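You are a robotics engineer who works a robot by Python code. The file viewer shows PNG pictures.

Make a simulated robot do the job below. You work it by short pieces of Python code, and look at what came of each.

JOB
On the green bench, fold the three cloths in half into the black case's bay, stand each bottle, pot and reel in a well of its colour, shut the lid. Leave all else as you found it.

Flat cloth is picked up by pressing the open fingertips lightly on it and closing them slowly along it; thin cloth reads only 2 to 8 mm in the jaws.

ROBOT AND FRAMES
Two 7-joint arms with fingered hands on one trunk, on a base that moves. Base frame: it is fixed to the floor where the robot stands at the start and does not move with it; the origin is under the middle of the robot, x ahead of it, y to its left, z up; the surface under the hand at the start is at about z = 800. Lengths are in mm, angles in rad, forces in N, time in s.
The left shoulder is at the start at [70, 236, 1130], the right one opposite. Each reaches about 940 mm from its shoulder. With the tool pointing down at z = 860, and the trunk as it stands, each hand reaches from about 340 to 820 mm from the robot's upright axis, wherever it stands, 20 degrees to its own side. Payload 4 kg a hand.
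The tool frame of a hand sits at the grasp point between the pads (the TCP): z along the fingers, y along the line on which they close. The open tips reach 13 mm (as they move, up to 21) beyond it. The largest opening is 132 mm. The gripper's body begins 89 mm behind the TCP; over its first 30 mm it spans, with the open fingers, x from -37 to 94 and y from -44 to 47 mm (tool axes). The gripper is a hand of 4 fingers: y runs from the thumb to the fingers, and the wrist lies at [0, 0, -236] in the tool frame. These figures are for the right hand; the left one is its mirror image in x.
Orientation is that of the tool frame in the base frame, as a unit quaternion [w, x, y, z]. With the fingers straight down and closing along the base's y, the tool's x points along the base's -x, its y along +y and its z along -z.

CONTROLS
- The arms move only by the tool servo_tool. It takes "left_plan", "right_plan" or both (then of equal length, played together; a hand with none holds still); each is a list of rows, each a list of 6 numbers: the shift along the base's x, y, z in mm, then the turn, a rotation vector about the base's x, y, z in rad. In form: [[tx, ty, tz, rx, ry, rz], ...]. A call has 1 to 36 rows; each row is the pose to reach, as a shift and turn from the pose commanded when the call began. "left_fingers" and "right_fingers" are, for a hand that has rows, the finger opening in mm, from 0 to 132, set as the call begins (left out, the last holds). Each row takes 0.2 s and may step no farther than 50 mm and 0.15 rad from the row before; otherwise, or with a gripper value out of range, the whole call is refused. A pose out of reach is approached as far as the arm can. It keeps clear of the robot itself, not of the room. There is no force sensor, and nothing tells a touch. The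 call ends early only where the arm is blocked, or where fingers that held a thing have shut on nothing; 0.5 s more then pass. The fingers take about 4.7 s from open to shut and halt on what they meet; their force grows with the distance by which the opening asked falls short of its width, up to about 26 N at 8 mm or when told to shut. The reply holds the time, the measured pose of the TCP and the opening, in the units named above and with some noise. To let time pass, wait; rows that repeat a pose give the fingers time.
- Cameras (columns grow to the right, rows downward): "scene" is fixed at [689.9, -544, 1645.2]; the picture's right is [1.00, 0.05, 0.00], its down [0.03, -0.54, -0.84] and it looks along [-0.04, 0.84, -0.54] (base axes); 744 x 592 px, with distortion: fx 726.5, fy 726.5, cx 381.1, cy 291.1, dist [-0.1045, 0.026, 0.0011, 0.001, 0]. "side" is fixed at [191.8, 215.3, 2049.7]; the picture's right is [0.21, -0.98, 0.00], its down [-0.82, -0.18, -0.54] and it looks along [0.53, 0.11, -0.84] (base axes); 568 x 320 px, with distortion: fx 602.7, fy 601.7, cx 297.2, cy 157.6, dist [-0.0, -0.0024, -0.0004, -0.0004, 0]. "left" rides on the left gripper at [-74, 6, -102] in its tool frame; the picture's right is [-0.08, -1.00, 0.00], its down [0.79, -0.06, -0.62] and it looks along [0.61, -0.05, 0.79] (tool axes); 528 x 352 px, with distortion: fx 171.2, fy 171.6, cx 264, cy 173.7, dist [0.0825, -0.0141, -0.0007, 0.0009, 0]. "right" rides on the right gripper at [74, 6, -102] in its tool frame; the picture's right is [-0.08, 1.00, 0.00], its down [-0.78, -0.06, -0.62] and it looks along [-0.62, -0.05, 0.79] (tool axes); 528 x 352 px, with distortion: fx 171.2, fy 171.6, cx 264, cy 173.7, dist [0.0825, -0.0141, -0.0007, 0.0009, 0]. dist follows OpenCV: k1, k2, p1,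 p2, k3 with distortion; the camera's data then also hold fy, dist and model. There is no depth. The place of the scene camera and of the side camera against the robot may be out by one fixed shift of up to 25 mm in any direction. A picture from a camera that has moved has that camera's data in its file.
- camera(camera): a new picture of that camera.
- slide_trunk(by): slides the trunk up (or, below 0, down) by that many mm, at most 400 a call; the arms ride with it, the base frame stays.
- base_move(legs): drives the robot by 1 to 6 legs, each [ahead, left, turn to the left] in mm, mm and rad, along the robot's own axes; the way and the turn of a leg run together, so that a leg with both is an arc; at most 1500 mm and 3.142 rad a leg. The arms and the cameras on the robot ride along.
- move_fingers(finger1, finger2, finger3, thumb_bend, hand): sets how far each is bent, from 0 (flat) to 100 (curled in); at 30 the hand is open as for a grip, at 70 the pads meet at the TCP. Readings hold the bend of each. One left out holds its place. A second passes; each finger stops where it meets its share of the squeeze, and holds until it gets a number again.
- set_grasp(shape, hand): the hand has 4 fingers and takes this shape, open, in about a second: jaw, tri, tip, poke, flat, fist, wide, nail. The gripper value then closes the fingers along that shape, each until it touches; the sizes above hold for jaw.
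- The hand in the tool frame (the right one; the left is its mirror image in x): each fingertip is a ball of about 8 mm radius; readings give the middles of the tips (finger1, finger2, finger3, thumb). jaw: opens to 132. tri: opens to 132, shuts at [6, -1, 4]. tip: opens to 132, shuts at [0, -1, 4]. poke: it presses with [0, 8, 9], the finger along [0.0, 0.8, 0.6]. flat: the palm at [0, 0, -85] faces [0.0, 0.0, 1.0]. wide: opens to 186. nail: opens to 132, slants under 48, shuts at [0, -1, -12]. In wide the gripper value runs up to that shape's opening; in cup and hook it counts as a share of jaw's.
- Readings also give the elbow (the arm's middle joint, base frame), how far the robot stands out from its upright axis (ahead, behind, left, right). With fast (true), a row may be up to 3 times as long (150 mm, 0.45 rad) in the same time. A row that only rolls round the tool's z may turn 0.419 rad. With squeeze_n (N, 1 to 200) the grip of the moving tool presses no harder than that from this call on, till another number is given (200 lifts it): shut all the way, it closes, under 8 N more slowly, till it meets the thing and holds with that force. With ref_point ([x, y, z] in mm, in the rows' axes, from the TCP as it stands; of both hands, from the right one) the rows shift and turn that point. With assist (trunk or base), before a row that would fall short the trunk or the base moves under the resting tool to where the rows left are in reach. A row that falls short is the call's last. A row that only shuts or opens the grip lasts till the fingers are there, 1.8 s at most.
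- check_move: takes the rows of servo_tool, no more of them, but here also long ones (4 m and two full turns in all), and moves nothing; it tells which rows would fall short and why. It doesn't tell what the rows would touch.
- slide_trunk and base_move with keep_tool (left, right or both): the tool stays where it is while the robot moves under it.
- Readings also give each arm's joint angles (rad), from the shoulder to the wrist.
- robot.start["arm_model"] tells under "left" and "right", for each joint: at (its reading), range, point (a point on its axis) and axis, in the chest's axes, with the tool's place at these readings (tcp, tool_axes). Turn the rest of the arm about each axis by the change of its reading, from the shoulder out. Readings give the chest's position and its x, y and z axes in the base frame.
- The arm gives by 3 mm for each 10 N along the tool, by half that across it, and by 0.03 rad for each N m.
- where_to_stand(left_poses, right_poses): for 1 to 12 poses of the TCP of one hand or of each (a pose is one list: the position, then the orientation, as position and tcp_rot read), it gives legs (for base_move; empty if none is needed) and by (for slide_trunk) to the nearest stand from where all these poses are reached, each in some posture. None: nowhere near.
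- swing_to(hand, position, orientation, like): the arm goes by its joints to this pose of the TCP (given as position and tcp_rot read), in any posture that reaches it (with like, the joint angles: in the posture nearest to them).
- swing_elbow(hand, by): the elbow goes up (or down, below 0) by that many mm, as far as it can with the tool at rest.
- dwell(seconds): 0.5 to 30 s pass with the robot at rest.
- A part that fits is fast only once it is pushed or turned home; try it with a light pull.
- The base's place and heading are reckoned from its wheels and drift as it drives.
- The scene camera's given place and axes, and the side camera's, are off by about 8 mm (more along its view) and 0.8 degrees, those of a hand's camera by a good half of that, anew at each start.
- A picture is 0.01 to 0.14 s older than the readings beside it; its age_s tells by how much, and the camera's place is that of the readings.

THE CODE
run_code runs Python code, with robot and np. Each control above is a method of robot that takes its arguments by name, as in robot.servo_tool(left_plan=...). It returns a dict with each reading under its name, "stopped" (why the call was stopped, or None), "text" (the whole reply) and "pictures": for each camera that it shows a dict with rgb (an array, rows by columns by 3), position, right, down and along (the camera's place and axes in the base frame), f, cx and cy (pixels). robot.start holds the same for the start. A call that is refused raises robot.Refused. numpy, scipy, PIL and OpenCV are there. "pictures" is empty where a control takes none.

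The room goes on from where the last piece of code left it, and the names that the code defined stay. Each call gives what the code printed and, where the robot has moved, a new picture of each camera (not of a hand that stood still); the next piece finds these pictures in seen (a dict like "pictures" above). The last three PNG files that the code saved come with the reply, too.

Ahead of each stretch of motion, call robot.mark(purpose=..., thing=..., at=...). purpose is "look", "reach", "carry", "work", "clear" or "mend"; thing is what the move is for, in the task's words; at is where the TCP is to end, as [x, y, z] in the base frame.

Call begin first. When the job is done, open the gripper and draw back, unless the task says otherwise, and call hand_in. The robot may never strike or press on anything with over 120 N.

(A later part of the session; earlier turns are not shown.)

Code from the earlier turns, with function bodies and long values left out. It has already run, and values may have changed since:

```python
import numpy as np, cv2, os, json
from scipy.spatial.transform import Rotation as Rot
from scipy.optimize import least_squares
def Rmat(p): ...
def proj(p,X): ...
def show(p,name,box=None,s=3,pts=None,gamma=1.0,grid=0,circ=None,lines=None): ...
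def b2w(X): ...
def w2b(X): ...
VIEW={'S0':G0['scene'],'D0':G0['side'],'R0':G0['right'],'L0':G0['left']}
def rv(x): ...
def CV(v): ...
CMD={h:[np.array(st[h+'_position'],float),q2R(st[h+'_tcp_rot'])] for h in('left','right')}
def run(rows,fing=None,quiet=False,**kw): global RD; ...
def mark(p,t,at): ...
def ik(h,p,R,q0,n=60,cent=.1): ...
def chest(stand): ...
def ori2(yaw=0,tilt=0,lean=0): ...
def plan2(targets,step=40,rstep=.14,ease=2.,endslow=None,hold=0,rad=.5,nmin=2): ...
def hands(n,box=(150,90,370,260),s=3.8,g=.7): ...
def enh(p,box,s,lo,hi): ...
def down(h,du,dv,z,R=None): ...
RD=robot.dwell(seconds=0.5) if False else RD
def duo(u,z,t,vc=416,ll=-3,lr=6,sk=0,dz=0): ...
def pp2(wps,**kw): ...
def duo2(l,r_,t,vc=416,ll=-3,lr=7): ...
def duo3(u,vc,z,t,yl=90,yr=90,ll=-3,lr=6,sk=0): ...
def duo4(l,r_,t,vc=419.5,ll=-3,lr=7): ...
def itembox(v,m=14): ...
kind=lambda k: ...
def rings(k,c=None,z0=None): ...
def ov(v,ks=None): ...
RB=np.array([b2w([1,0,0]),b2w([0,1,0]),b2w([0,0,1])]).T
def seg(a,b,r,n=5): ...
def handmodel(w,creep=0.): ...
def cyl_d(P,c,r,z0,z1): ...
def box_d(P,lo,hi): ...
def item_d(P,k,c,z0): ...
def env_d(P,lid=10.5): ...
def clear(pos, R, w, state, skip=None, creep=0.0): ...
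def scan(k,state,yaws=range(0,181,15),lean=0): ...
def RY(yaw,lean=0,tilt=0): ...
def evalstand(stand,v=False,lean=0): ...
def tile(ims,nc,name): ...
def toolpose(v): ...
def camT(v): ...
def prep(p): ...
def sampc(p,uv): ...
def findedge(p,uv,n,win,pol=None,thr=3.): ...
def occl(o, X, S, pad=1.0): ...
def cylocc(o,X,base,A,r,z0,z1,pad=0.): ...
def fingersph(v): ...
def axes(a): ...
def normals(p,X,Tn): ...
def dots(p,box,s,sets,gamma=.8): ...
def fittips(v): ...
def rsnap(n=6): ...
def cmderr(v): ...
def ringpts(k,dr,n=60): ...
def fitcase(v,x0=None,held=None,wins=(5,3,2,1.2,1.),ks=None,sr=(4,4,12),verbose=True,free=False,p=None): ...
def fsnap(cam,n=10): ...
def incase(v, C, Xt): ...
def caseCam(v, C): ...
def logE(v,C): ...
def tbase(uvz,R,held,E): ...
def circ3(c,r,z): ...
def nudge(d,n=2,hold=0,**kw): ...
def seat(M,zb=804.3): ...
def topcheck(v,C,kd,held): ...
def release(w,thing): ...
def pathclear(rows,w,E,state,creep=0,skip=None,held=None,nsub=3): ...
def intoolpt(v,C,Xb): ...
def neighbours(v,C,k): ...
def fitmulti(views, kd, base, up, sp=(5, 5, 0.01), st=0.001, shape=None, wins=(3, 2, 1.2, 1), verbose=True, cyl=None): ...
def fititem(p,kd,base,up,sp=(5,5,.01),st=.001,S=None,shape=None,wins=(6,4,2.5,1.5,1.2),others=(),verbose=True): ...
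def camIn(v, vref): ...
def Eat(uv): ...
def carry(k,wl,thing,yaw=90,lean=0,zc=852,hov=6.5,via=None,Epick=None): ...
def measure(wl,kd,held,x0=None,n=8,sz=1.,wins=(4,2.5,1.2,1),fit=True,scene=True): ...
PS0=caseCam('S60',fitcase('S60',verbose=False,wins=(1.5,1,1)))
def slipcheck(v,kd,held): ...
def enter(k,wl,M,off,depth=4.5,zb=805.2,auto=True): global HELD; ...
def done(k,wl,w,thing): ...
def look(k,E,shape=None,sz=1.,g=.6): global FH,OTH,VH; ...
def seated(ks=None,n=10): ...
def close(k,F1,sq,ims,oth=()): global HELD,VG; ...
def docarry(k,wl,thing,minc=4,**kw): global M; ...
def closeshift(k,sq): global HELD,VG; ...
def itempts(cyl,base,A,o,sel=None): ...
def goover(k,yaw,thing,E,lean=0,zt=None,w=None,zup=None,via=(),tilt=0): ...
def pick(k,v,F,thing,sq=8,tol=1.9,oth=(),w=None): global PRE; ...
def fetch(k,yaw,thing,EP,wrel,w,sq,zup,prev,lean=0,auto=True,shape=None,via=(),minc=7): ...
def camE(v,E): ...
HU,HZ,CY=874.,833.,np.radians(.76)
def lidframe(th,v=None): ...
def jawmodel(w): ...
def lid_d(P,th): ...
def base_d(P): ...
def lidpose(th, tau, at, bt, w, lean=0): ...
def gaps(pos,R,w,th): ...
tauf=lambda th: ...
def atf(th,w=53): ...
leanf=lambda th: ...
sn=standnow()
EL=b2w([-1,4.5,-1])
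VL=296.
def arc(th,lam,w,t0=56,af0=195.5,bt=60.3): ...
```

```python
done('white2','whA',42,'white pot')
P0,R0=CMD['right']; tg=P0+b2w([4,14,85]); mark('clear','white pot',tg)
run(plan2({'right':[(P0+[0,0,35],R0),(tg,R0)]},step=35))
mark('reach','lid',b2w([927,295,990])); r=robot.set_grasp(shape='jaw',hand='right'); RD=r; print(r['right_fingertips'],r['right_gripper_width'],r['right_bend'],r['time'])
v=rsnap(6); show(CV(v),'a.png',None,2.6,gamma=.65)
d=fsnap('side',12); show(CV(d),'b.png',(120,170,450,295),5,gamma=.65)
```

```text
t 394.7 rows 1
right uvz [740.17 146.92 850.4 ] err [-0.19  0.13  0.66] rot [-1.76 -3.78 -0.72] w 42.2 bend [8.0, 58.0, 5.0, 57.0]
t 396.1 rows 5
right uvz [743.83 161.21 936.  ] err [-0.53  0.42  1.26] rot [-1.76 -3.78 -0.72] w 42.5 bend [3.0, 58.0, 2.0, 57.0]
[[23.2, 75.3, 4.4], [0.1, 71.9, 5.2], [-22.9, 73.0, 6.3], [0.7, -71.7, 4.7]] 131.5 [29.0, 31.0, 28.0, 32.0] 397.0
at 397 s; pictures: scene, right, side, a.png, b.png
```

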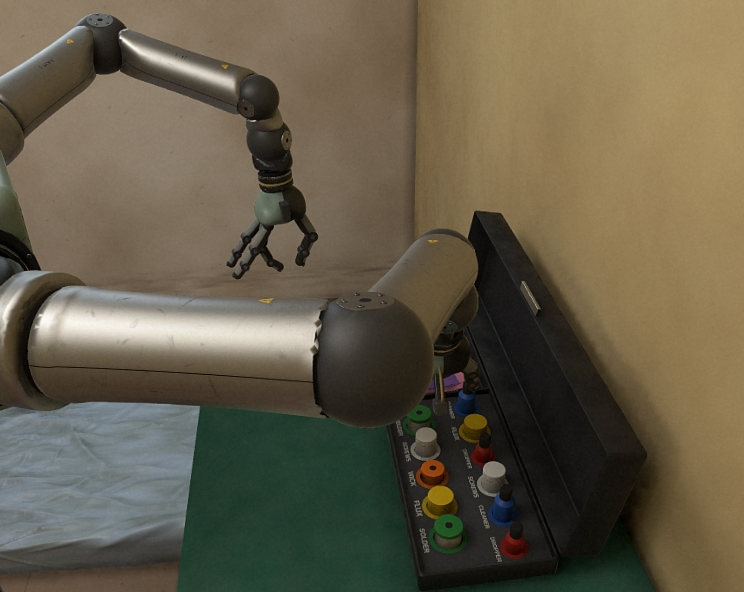

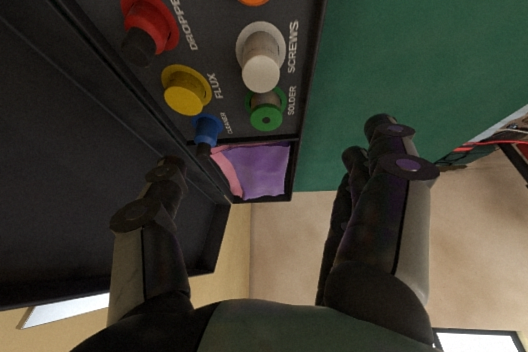

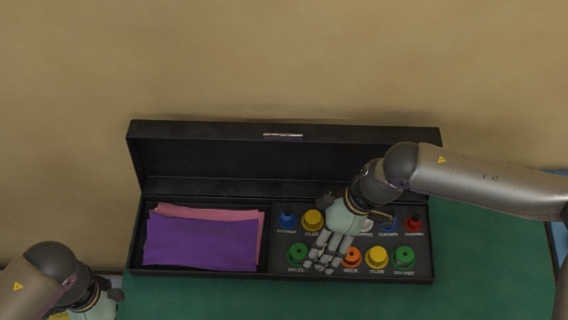

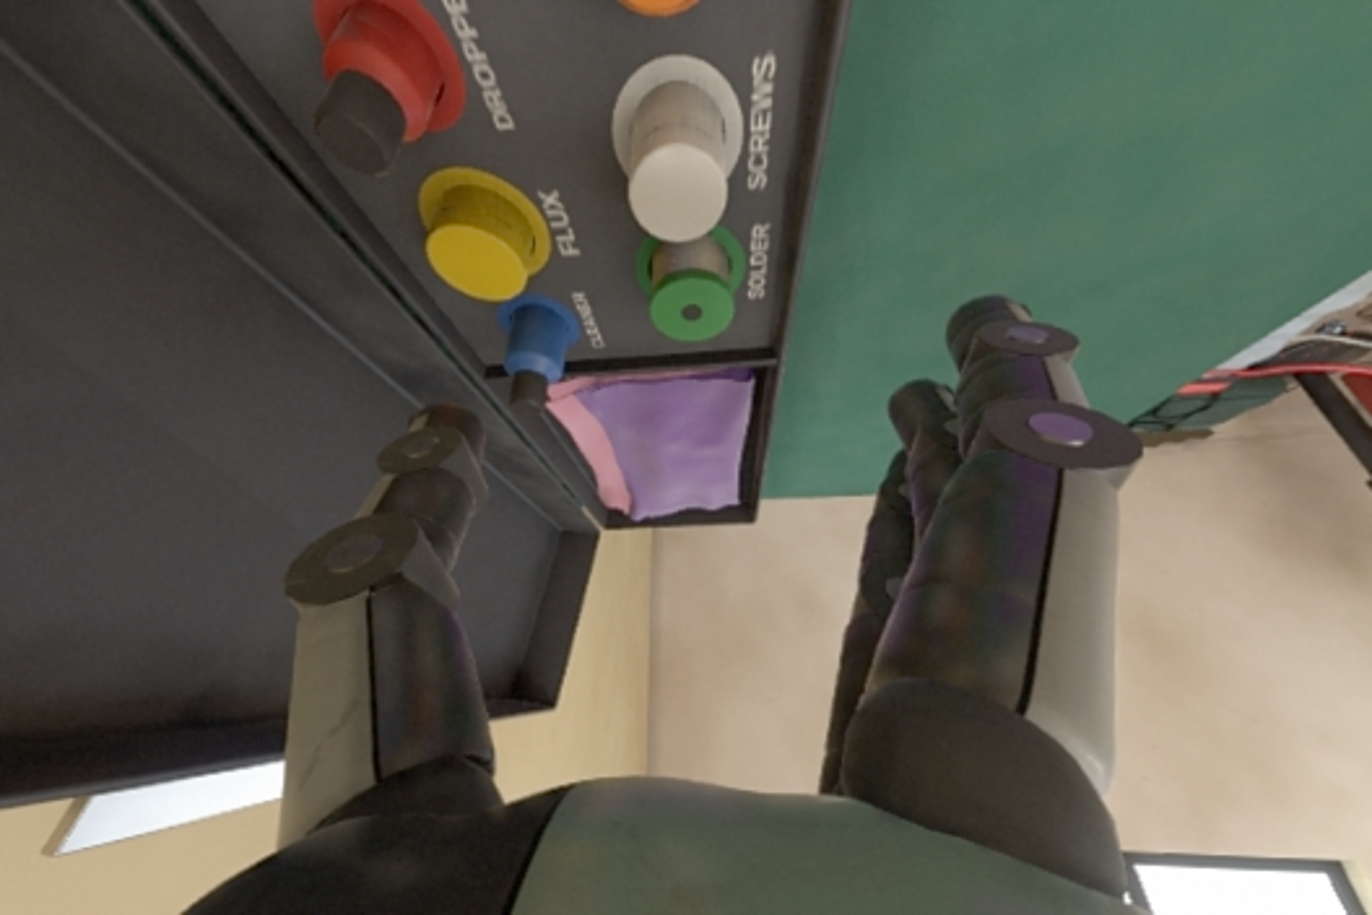

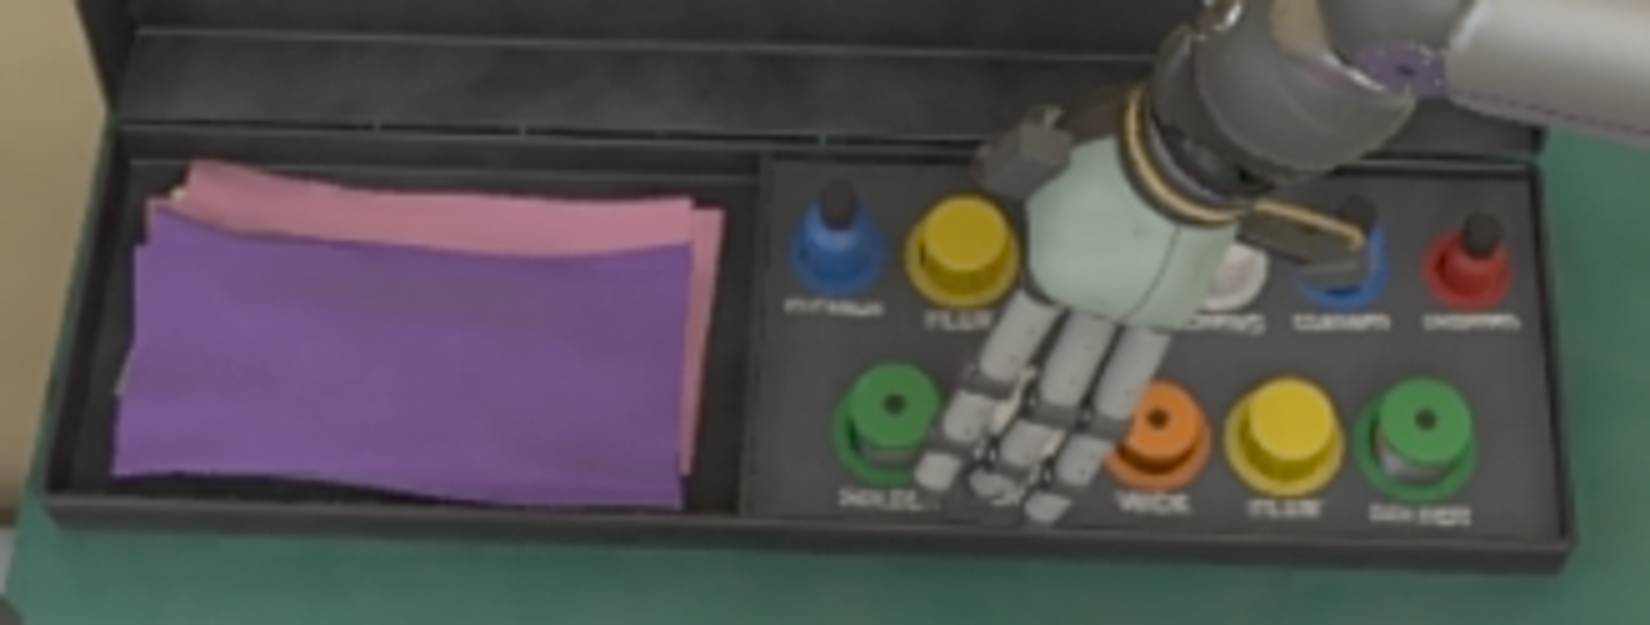

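```python
seated(n=12)
LAM=23; EL=b2w([-1,4.,-1])
def tl(pose,E=None): return (b2w(pose[0])-(EL if E is None else E),pose[1])
hov=lidpose(100,15,226,52,68,LAM); via=(np.array([815,245,1050.]),rv([0,0,CY])@ori2(90,9,LAM))
rows=plan2({'right':[tl(via),tl(hov)]},step=32,endslow=3); P0,R0=CMD['right']
for i,q in enumerate(rows['right']):
    w=max(68,132-28*.2*(i+1)); pos=w2b(P0+q[:3]+EL); R=rv(q[3:])@R0; S=jawmodel(w)
    # real open hand is narrower at the knuckles than my linear model: cap y
    S[:60,1]=np.clip(S[:60,1],-(w/2+30),w/2+28); P=pos+S[:,:3]@(RB.T@R).T; d=lid_d(P,100)-S[:,3]; print(i,pos.round(),'w %.0f'%w,'lid %.0f (%d) wall %.0f'%(d.min(),d.argmin(),(996-P[:,0]-S[:,3]).min()))
c=robot.check_move(right_plan=np.round(rows['right'],4).tolist()); print(c['text'])
```

```text
whB [ -0.37   0.36 805.25] n 47 med 0.14
blueB [  0.09   0.21 806.  ] n 81 med 0.17
yelB [  0.08   0.23 806.14] n 48 med 0.15
redB [ -0.23   0.14 805.93] n 78 med 0.15
grB [  0.28   0.32 805.21] n 96 med 0.10
blueA [ -0.23   0.17 806.37] n 77 med 0.12
redA [ -0.22   0.09 806.59] n 79 med 0.11
or [  0.29   0.22 805.92] n 96 med 0.20
yelA [  0.51   0.31 806.25] n 48 med 0.19
grA [ -0.26   0.29 806.15] n 96 med 0.20
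whA [  0.34   0.14 805.82] n 47 med 0.16
0 [747. 169. 939.] w 126 lid 77 (25) wall 163
1 [757. 181. 957.] w 121 lid 65 (25) wall 154
2 [772. 196. 980.] w 115 lid 56 (25) wall 143
3 [ 786.  212. 1002.] w 110 lid 47 (16) wall 132
4 [ 804.  229. 1022.] w 104 lid 34 (15) wall 117
5 [ 825.  245. 1037.] w 98 lid 23 (15) wall 99
6 [ 851.  261. 1044.] w 93 lid 15 (15) wall 77
7 [ 879.  275. 1043.] w 87 lid 19 (15) wall 52
8 [ 902.  286. 1040.] w 82 lid 33 (15) wall 31
9 [ 916.  293. 1039.] w 76 lid 21 (30) wall 19
10 [ 921.  295. 1038.] w 70 lid 14 (30) wall 16
every row is in reach
right fingertips at the last pose, as now bent (base frame): [[798.0, 406.0, 1007.0], [795.0, 427.0, 1017.0], [788.0, 448.0, 1023.0], [932.0, 451.0, 1054.0]]
at 397 s; pictures: scene, side, c.png
```

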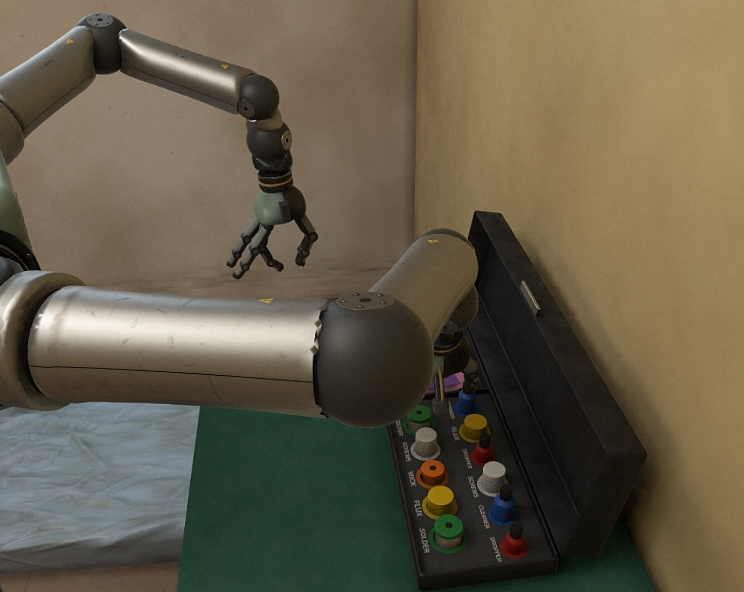

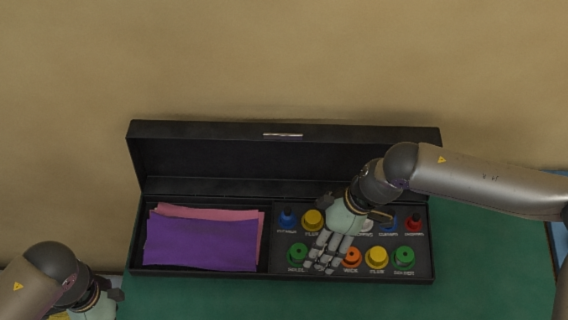

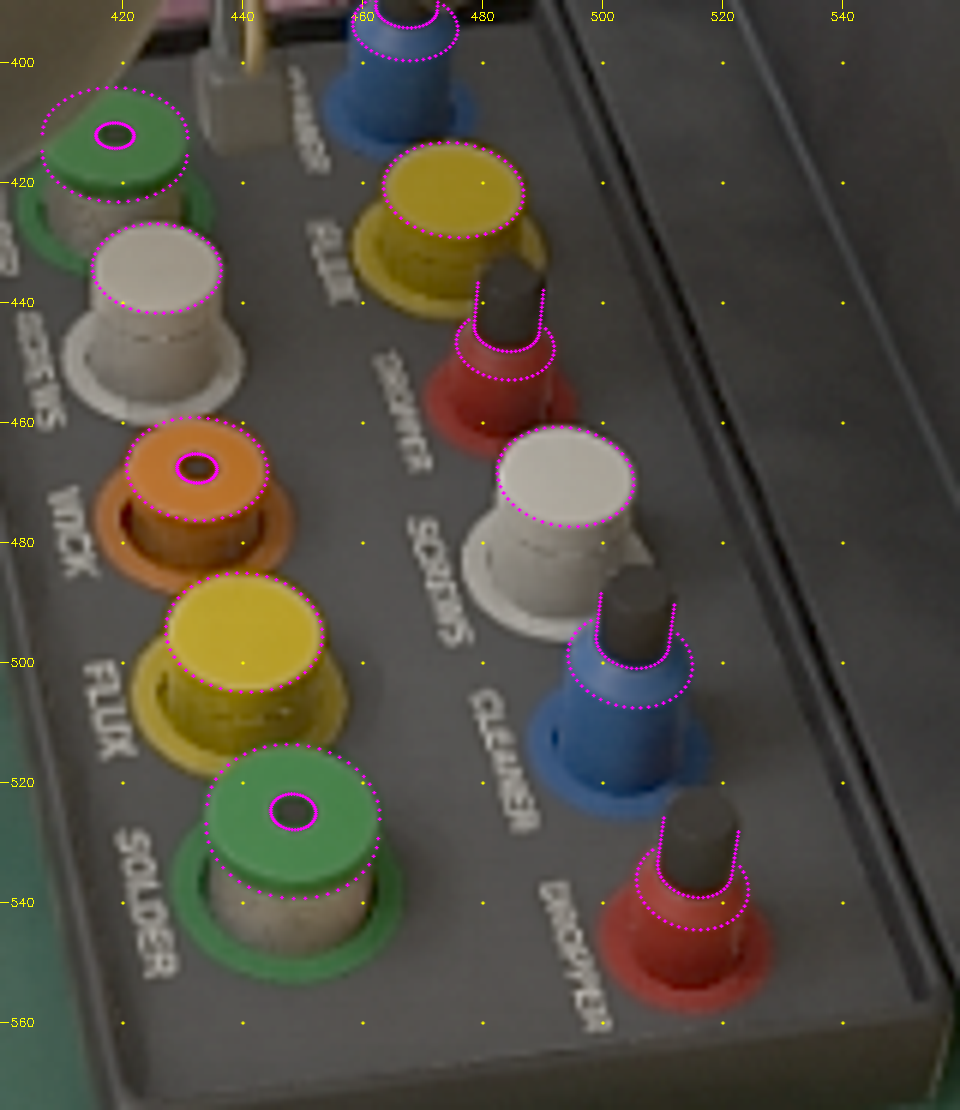

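```python
via=(np.array([815,245,1056.]),rv([0,0,CY])@ori2(90,9,LAM))
rows=plan2({'right':[tl(via),tl(hov)]},step=26,endslow=3); mark('reach','lid',tl(lidpose(100,15,176.5,65,68,LAM))[0])
r=run(rows,{'right':68},squeeze_n=20); print(r['right_fingertips'],r['right_joint angles'],r['chest position'])
def lidlines(th,dx=(0,0,0)):
    o,ea,eb,ev=lidframe(th,245); f=lambda a,v,b:b2w(o+ea*a+ev*(v-245)+eb*b+dx); vs=np.linspace(170,567,30); vt=np.linspace(205,285.5,6)
    return [np.array([f(185,v,b) for v in vs]) for b in(0,51.5)]+[np.array([f(185,205,3.5),f(198.7,205,3.5),f(198.7,205,9.5),f(185,205,9.5)]),np.array([f(198.7,v,3.5) for v in vt]+[f(198.7,v,9.5) for v in vt[::-1]]),np.array([f(185,285.5,3.5),f(198.7,285.5,3.5)]),np.array([f(185,567,b) for b in(0,51.5)])]
def lidview(v,th,E,name='a.png',box=(130,10,400,300),s=4.5,g=.55):
    p=camE(v,E); L=[proj(p,l[((l-p['position'])@Rmat(p).T)[:,2]>15]) for l in lidlines(th) if (((l-p['position'])@Rmat(p).T)[:,2]>15).sum()>1]; return show(p,name,box,s,gamma=g,grid=20,lines=L)
v=rsnap(8); lidview(v,100,[-.6,4.8,-1.6])
s=fsnap('scene',8); ps=dict(CV(s),**{q:PS0[q] for q in('position','right','down','along')}); show(ps,'b.png',(470,200,600,340),7,gamma=.6,grid=20,lines=[proj(ps,l) for l in lidlines(100)])
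```

```text
t 400.7 rows 13
right uvz [ 922.08  291.82 1040.1 ] err [0.14 0.56 0.71] rot [-1.69  1.43 -1.63] w 67.7 bend [49.0, 50.0, 50.0, 49.0]
[[22.9, 41.8, 5.6], [0.0, 41.4, 4.5], [-22.9, 41.7, 4.9], [-0.4, -43.6, 4.1]] [1.796, 0.236, -1.998, 0.799, -0.935, 0.405, -0.471] [122.2, 101.5, 1267.8]
at 401 s; pictures: scene, right, side, a.png, b.png
```

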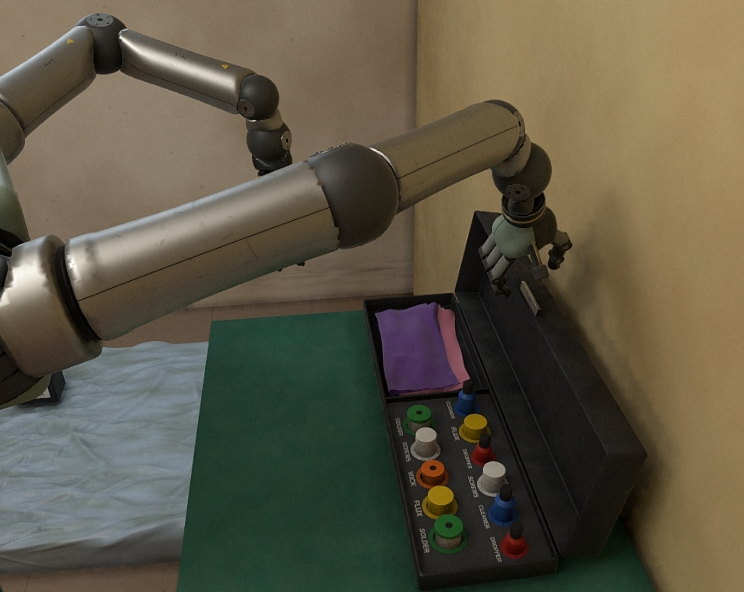

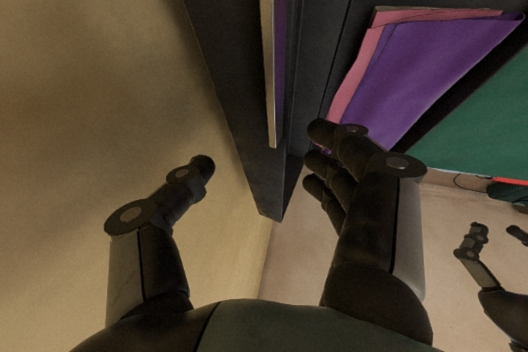

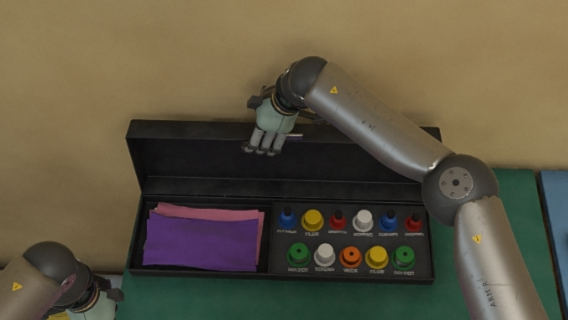

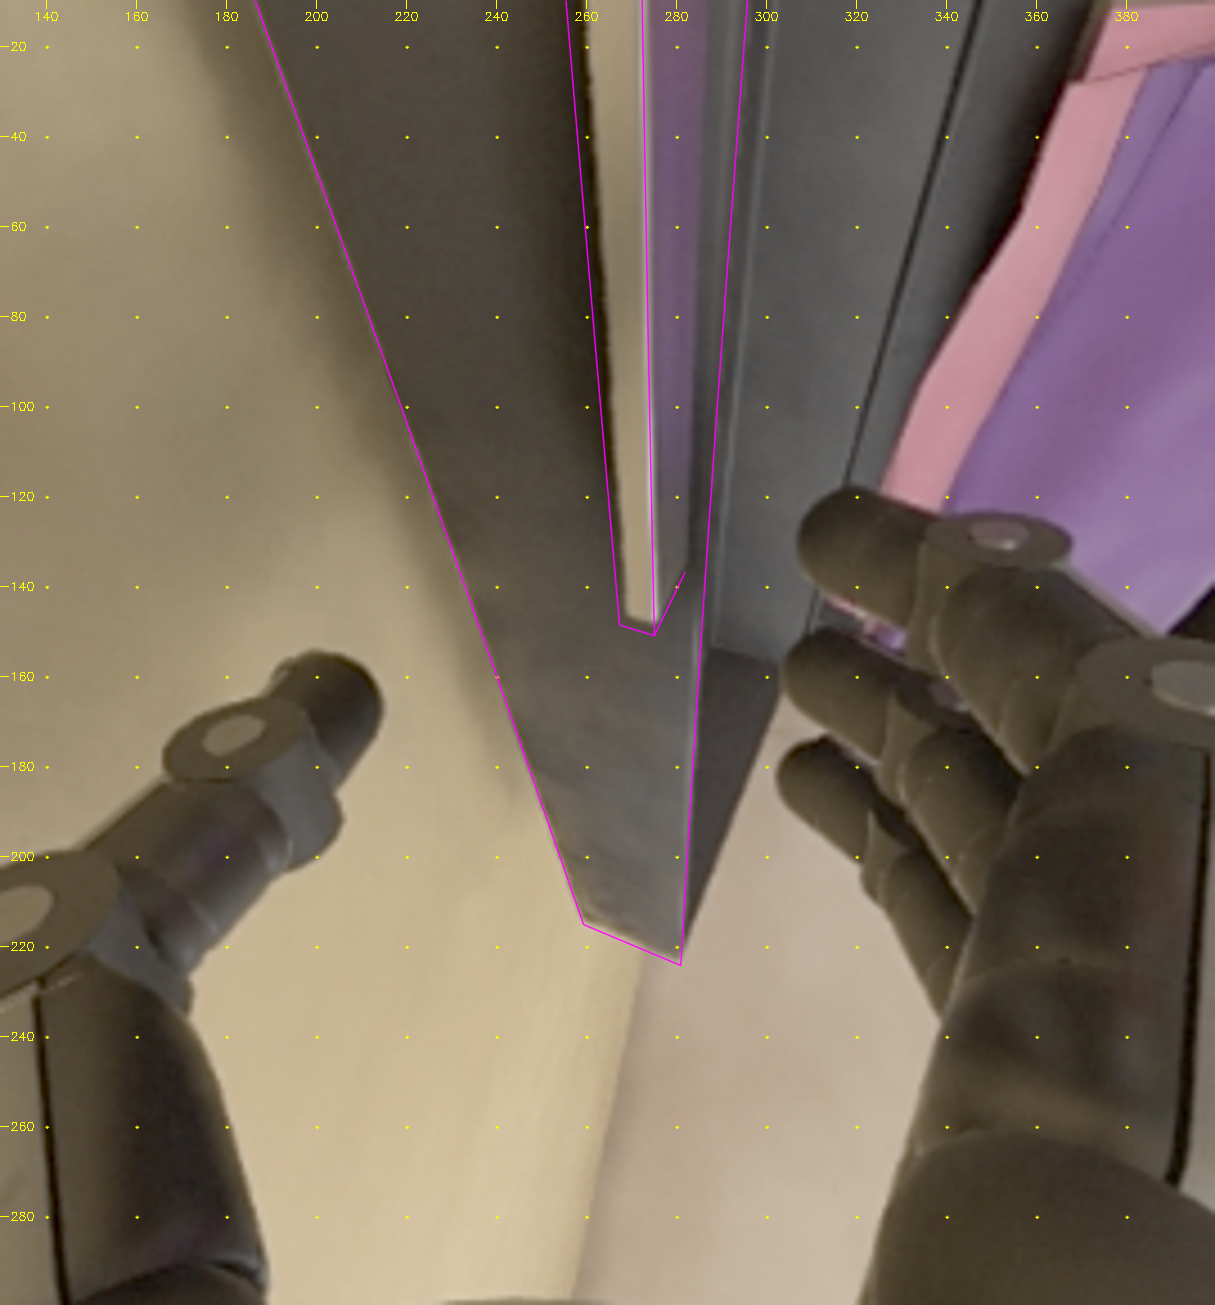

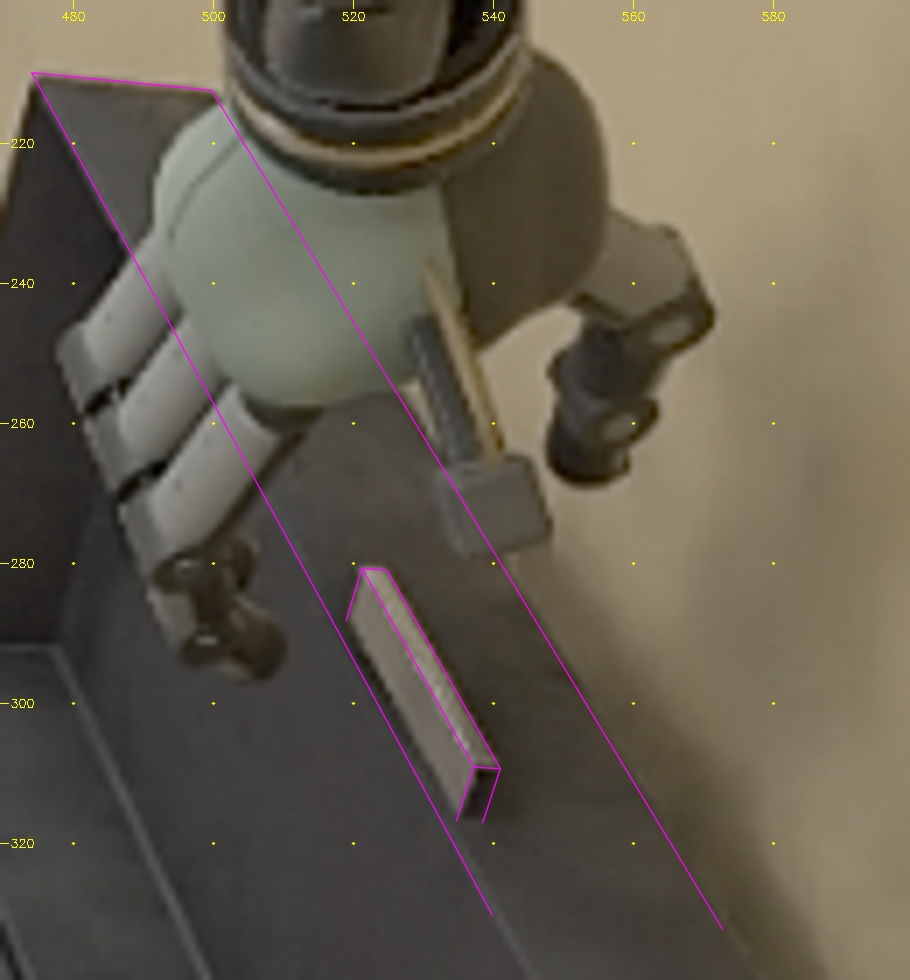

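```python
EL=b2w([-.9,4.2,-.9])
p0=arc(100,LAM,54,58,bt=58.8)
rows=plan2({'right':[tl(lidpose(100,15,200,64,68,LAM)),tl(p0)]},step=18,ease=1.5); run(rows)
def arcrows(ths,w,E=None,**kw):
    P0,R0=CMD['right']; out=[]
    for th in ths:
        p_,R_=tl(arc(th,LAM,w,58,**kw),E); out.append(np.r_[p_-P0,Rot.from_matrix(R_@R0.T).as_rotvec()])
    return {'right':np.array(out)}
mark('work','lid',tl(arc(0,LAM,54,58))[0])
r=run(arcrows([99.7,98.8,97,94.5,92,90.5,90],54),{'right':54}); print(r['right_fingertips'])
def lidcheck(th,E=(-.6,4.8,-1.6),box=(170,10,370,240),s=4):
    v=rsnap(6); a=lidview(v,th,list(E),None,box,s); s_=fsnap('scene',8); ps=dict(CV(s_),**{q:PS0[q] for q in('position','right','down','along')})
    o,ea,eb,ev=lidframe(th,245); f=lambda a,v,b:b2w(o+ea*a+ev*(v-245)+eb*b); o0,ea0,eb0,ev0=lidframe(0,245); f0=lambda a,v,b:b2w(o0+ea0*a+ev0*(v-245)+eb0*b)
    L=lidlines(th)+[np.array([f(0,-78,0),f(185,-78,0),f(185,-78,51.5),f(0,-78,51.5),f(0,-78,0)]),np.array([f0(0,-78,0),f0(185,-78,0),f0(185,250,0),f0(185,567,0)])]
    b=show(ps,None,(340,190,680,592),2.3,gamma=.6,lines=[proj(ps,l) for l in L]); tile([a,b],2,'a.png'); return v,ps
v,ps=lidcheck(90)
```

```text
t 402.1 rows 5
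right uvz [926.67 291.99 991.6 ] err [-0.04  0.86  0.43] rot [1.25 3.58 0.79] w 67.9 bend [49.0, 50.0, 50.0, 49.0]
t 404.0 rows 7
right uvz [ 898.47  291.23 1006.3 ] err [0.26 0.49 0.72] rot [ 2.21 -1.52 -0.87] w 56.2 bend [54.0, 54.0, 54.0, 52.0]
[[23.3, 35.2, 5.1], [0.5, 34.8, 6.0], [-22.6, 33.3, 6.3], [0.4, -40.6, 3.7]]
at 404 s; pictures: scene, right, side, a.png
```

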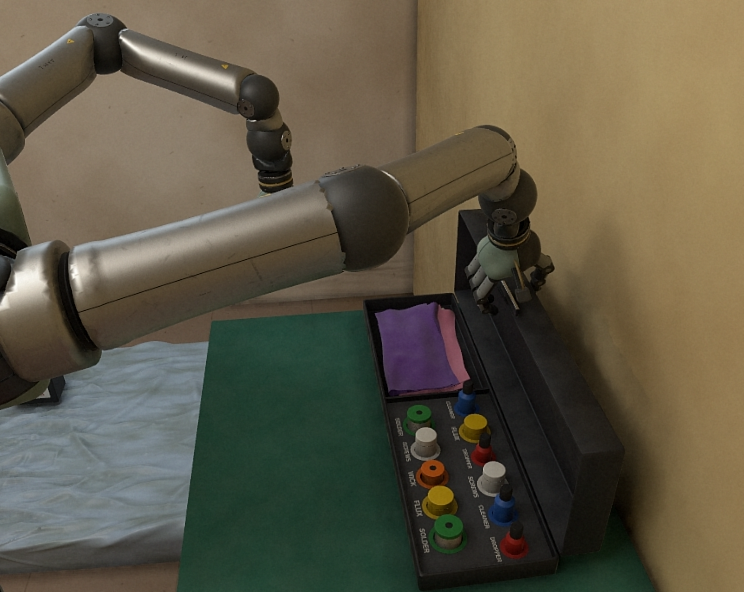

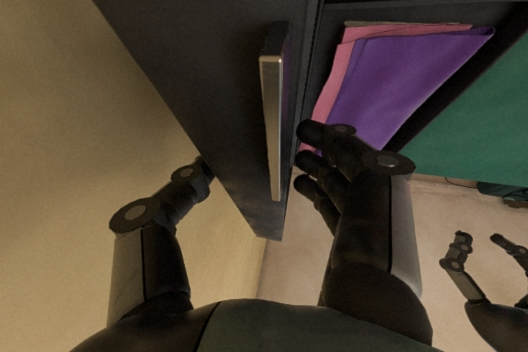

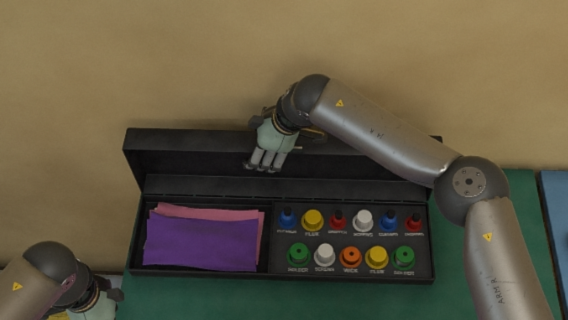

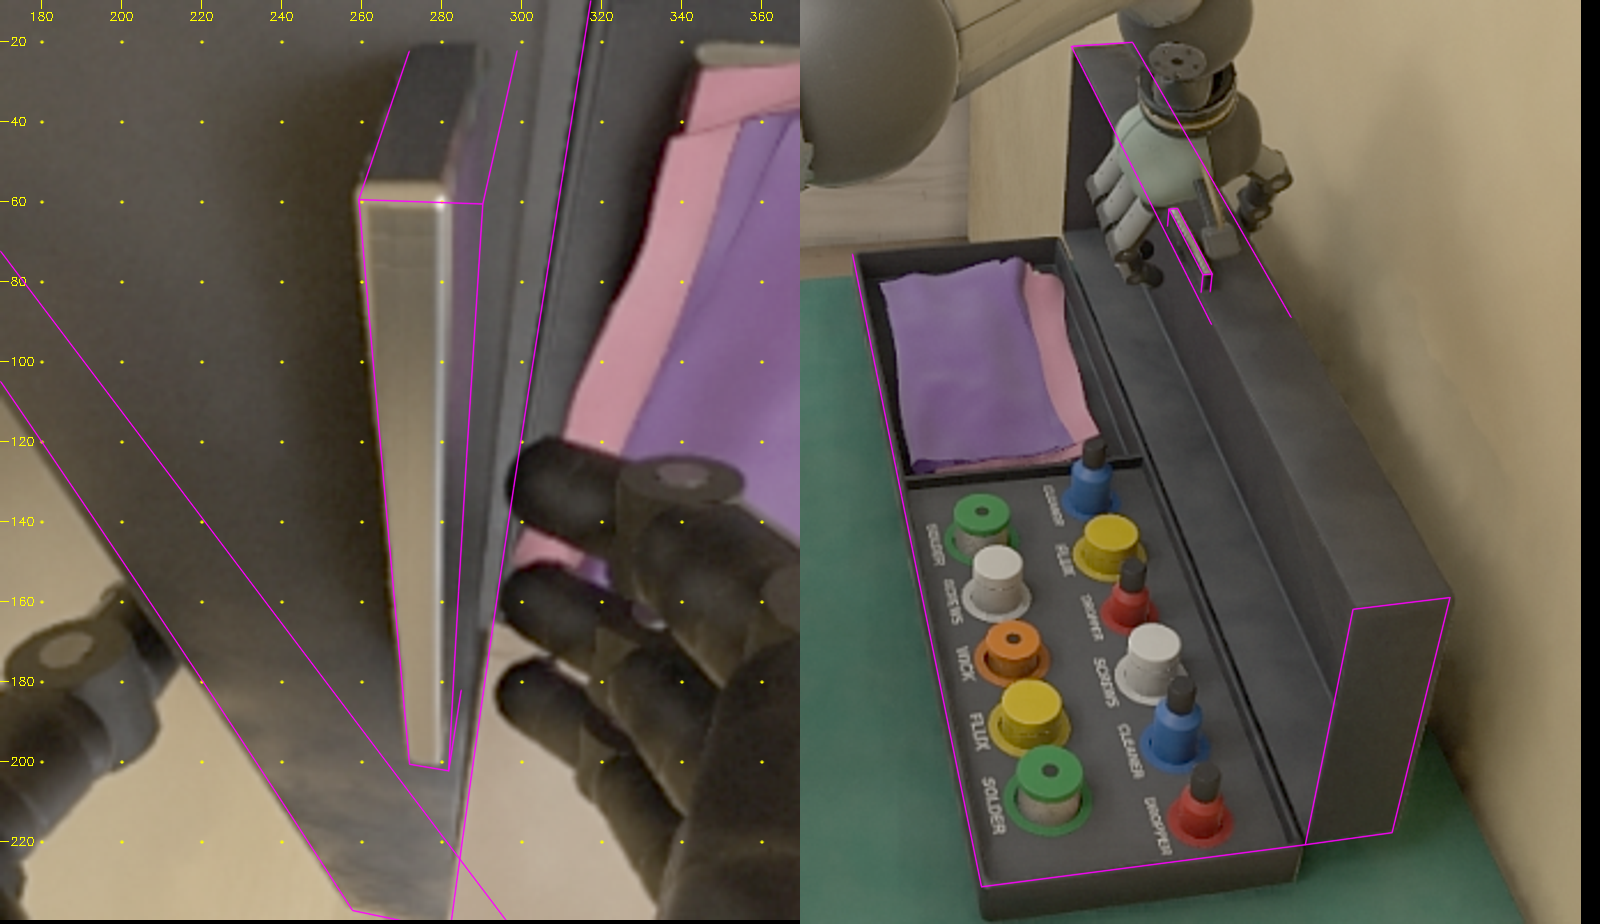

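```python
ths=[88.5,85,80,74.5,69,63,57,51,45,40,36.5,35]
r=run(arcrows(ths,54)); print(r['right_fingertips'],r['right_joint angles'])
v,ps=lidcheck(35,box=(190,60,390,260))
```

```text
t 407.6 rows 12
right uvz [732.88 289.27 968.  ] err [-0.21  0.71  0.06] rot [-1.7   2.67 -2.22] w 54.0 bend [53.0, 54.0, 54.0, 54.0]
[[23.3, 36.3, 5.6], [0.5, 34.8, 6.0], [-22.6, 33.3, 6.3], [0.1, -36.1, 3.8]] [1.772, 0.468, -1.948, 1.841, -0.909, -0.45, 0.017]
at 408 s; pictures: scene, right, side, a.png
```

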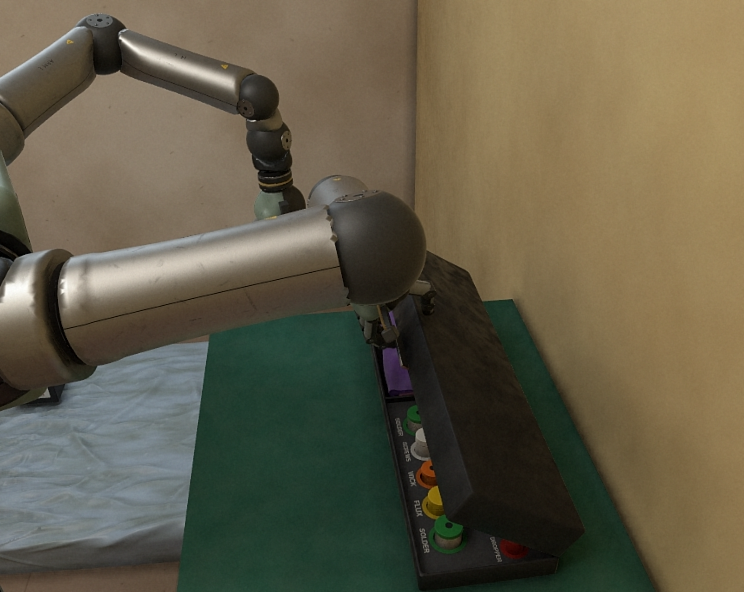

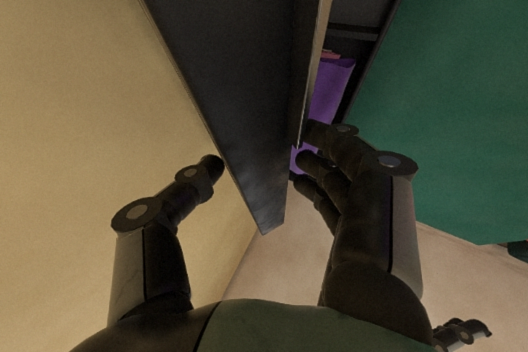

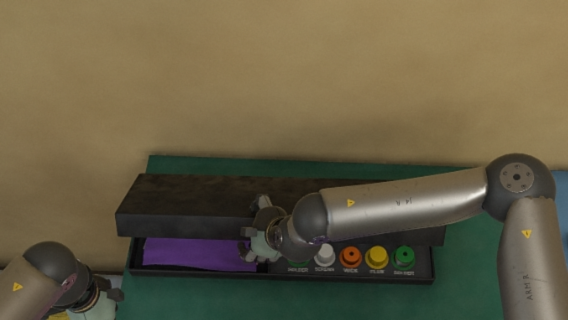

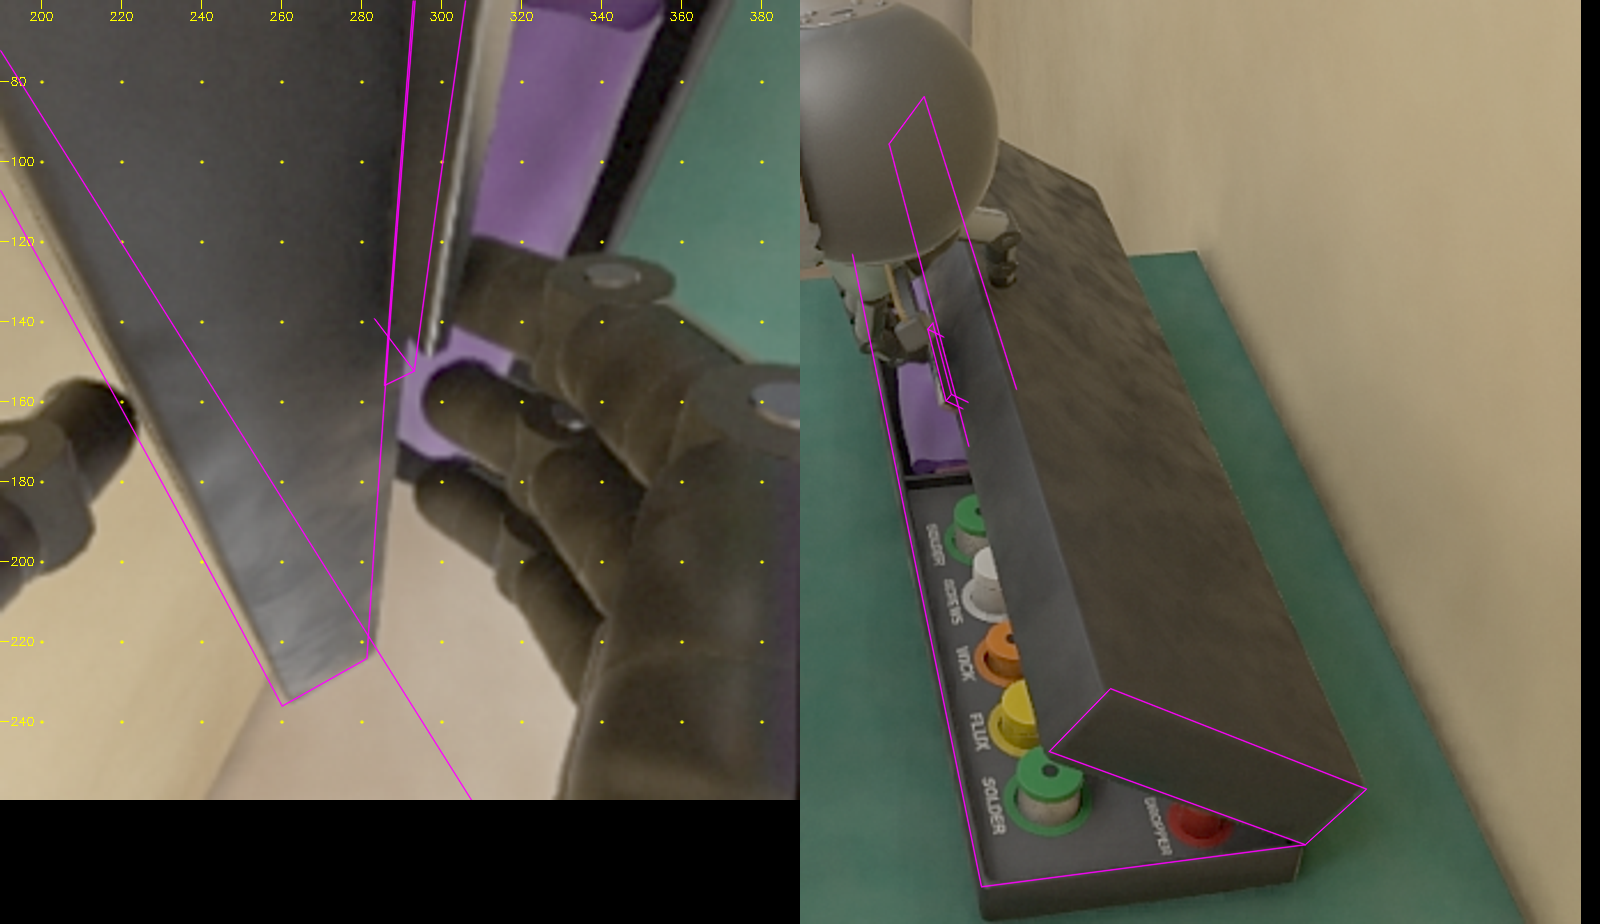

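```python
def lidfit(v,th0,E,db=-4):
    p=camE(v,E); prep(VIEW[v]); p['spl']=prep(p); x=np.zeros(3)
    o,ea,eb,ev=lidframe(th0,245)
    def pts(x):
        f=lambda a,v,b:b2w(o+ea*(a+x[0])+ev*(v-245+x[2])+eb*(b+x[1]+db))
        X=[f(185,v,51.5) for v in np.linspace(235,420,25)]+[f(198.7,v,3.3) for v in np.linspace(215,262,15)]+[f(185,v,0) for v in np.linspace(330,520,10)]
        return np.array(X),np.tile(b2w(ev),(len(X),1))
    return p,pts
a=show(CV(v),None,(270,100,350,190),11,gamma=.45,grid=10); b=show(CV(v),None,(170,40,290,245),4.83,gamma=.45,grid=10); tile([a,b],2,'a.png')
show(ps,'b.png',(430,470,600,570),8,gamma=.5,grid=10)
```

```text
at 408 s; pictures: a.png, b.png
```

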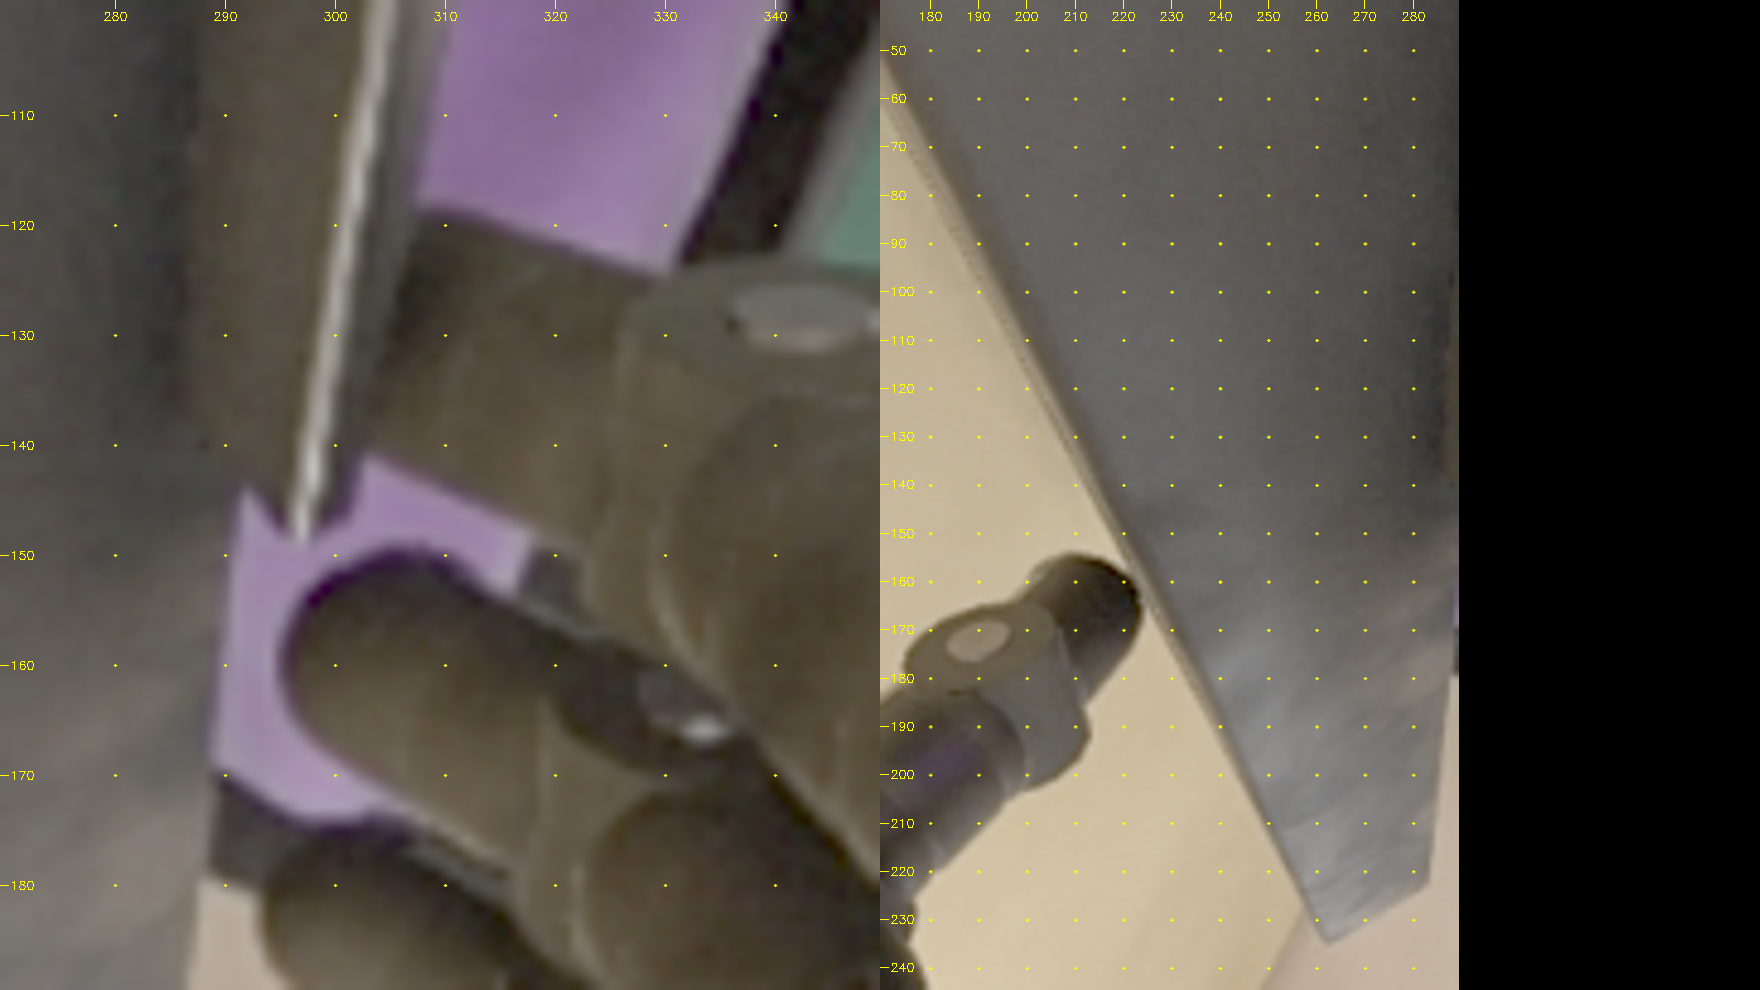

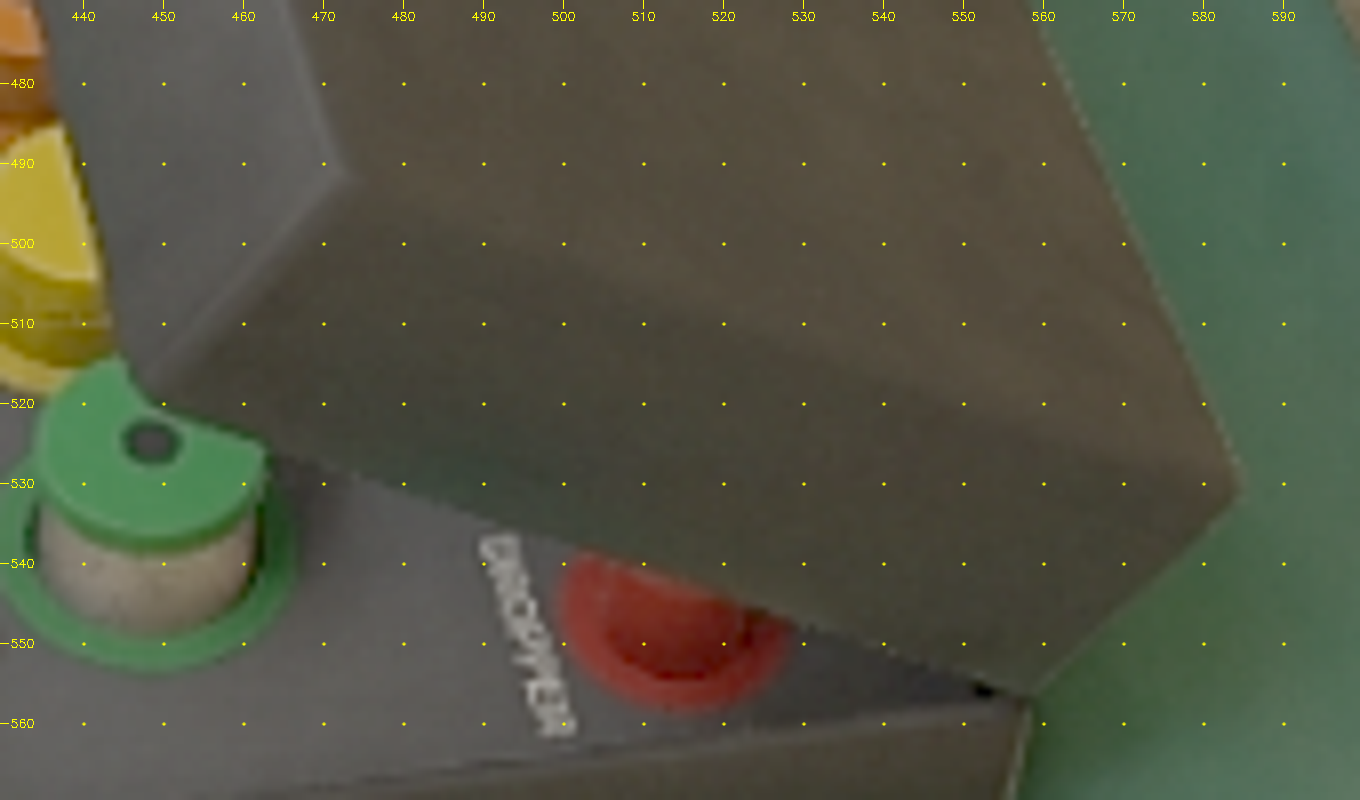

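```python
E0=np.array([-.6,4.8,-1.6]); p=camE(v,E0)
def res(x,th):
    o,ea,eb,ev=lidframe(th,245); f=lambda a,v_,b:b2w(o+ea*(a-x[0])+ev*(v_-245-x[2])+eb*(b-x[1]))
    r=[proj(p,f(198.7,285.5,9.3))-[296.3,149.5],proj(p,f(198.7,285.5,4.5))-[302,146.8],(proj(p,f(185,566,51.5))-[262.4,235])*.3,(proj(p,f(185,566,0))-[283,222.5])*.3]
    for ab,uvs in(((198.7,4.5),[(310.3,100),(307.3,118)]),((185,51),[(192,90),(221,149)])):
        L=proj(p,np.array([f(ab[0],v_,ab[1]) for v_ in np.linspace(215,340,126)]))
        r.append([np.interp(y,L[:,1],L[:,0])-x_ for x_,y in uvs])
    return np.concatenate(r)
for th in(33.6,):
    f=least_squares(res,[0,0,0],args=(th,)); print(th,f.x,f.fun.round(1))
    o,ea,eb,ev=lidframe(th,245); Rt,t=toolpose(v); tcp=w2b(VIEW[v]['tcp'])+E0
    for q in VIEW[v]['tips']:
        X=tcp+w2b(Rt@(q+[.6,0,0]))-o; print(np.array([X@ea,X@eb,X@ev+245])+f.x)
```

```text
33.6 [-4.19 -1.07  9.38] [-1.   0.2 -0.3 -0.4 -0.   0.5  0.2  0.4  0.8  0.1  0.2 -0.1]
[190.94  -7.25 284.39]
[197.82  -1.98 305.53]
[204.89   3.38 326.92]
[167.15  61.98 305.  ]
at 408 s; pictures: none, as the robot has not moved
```

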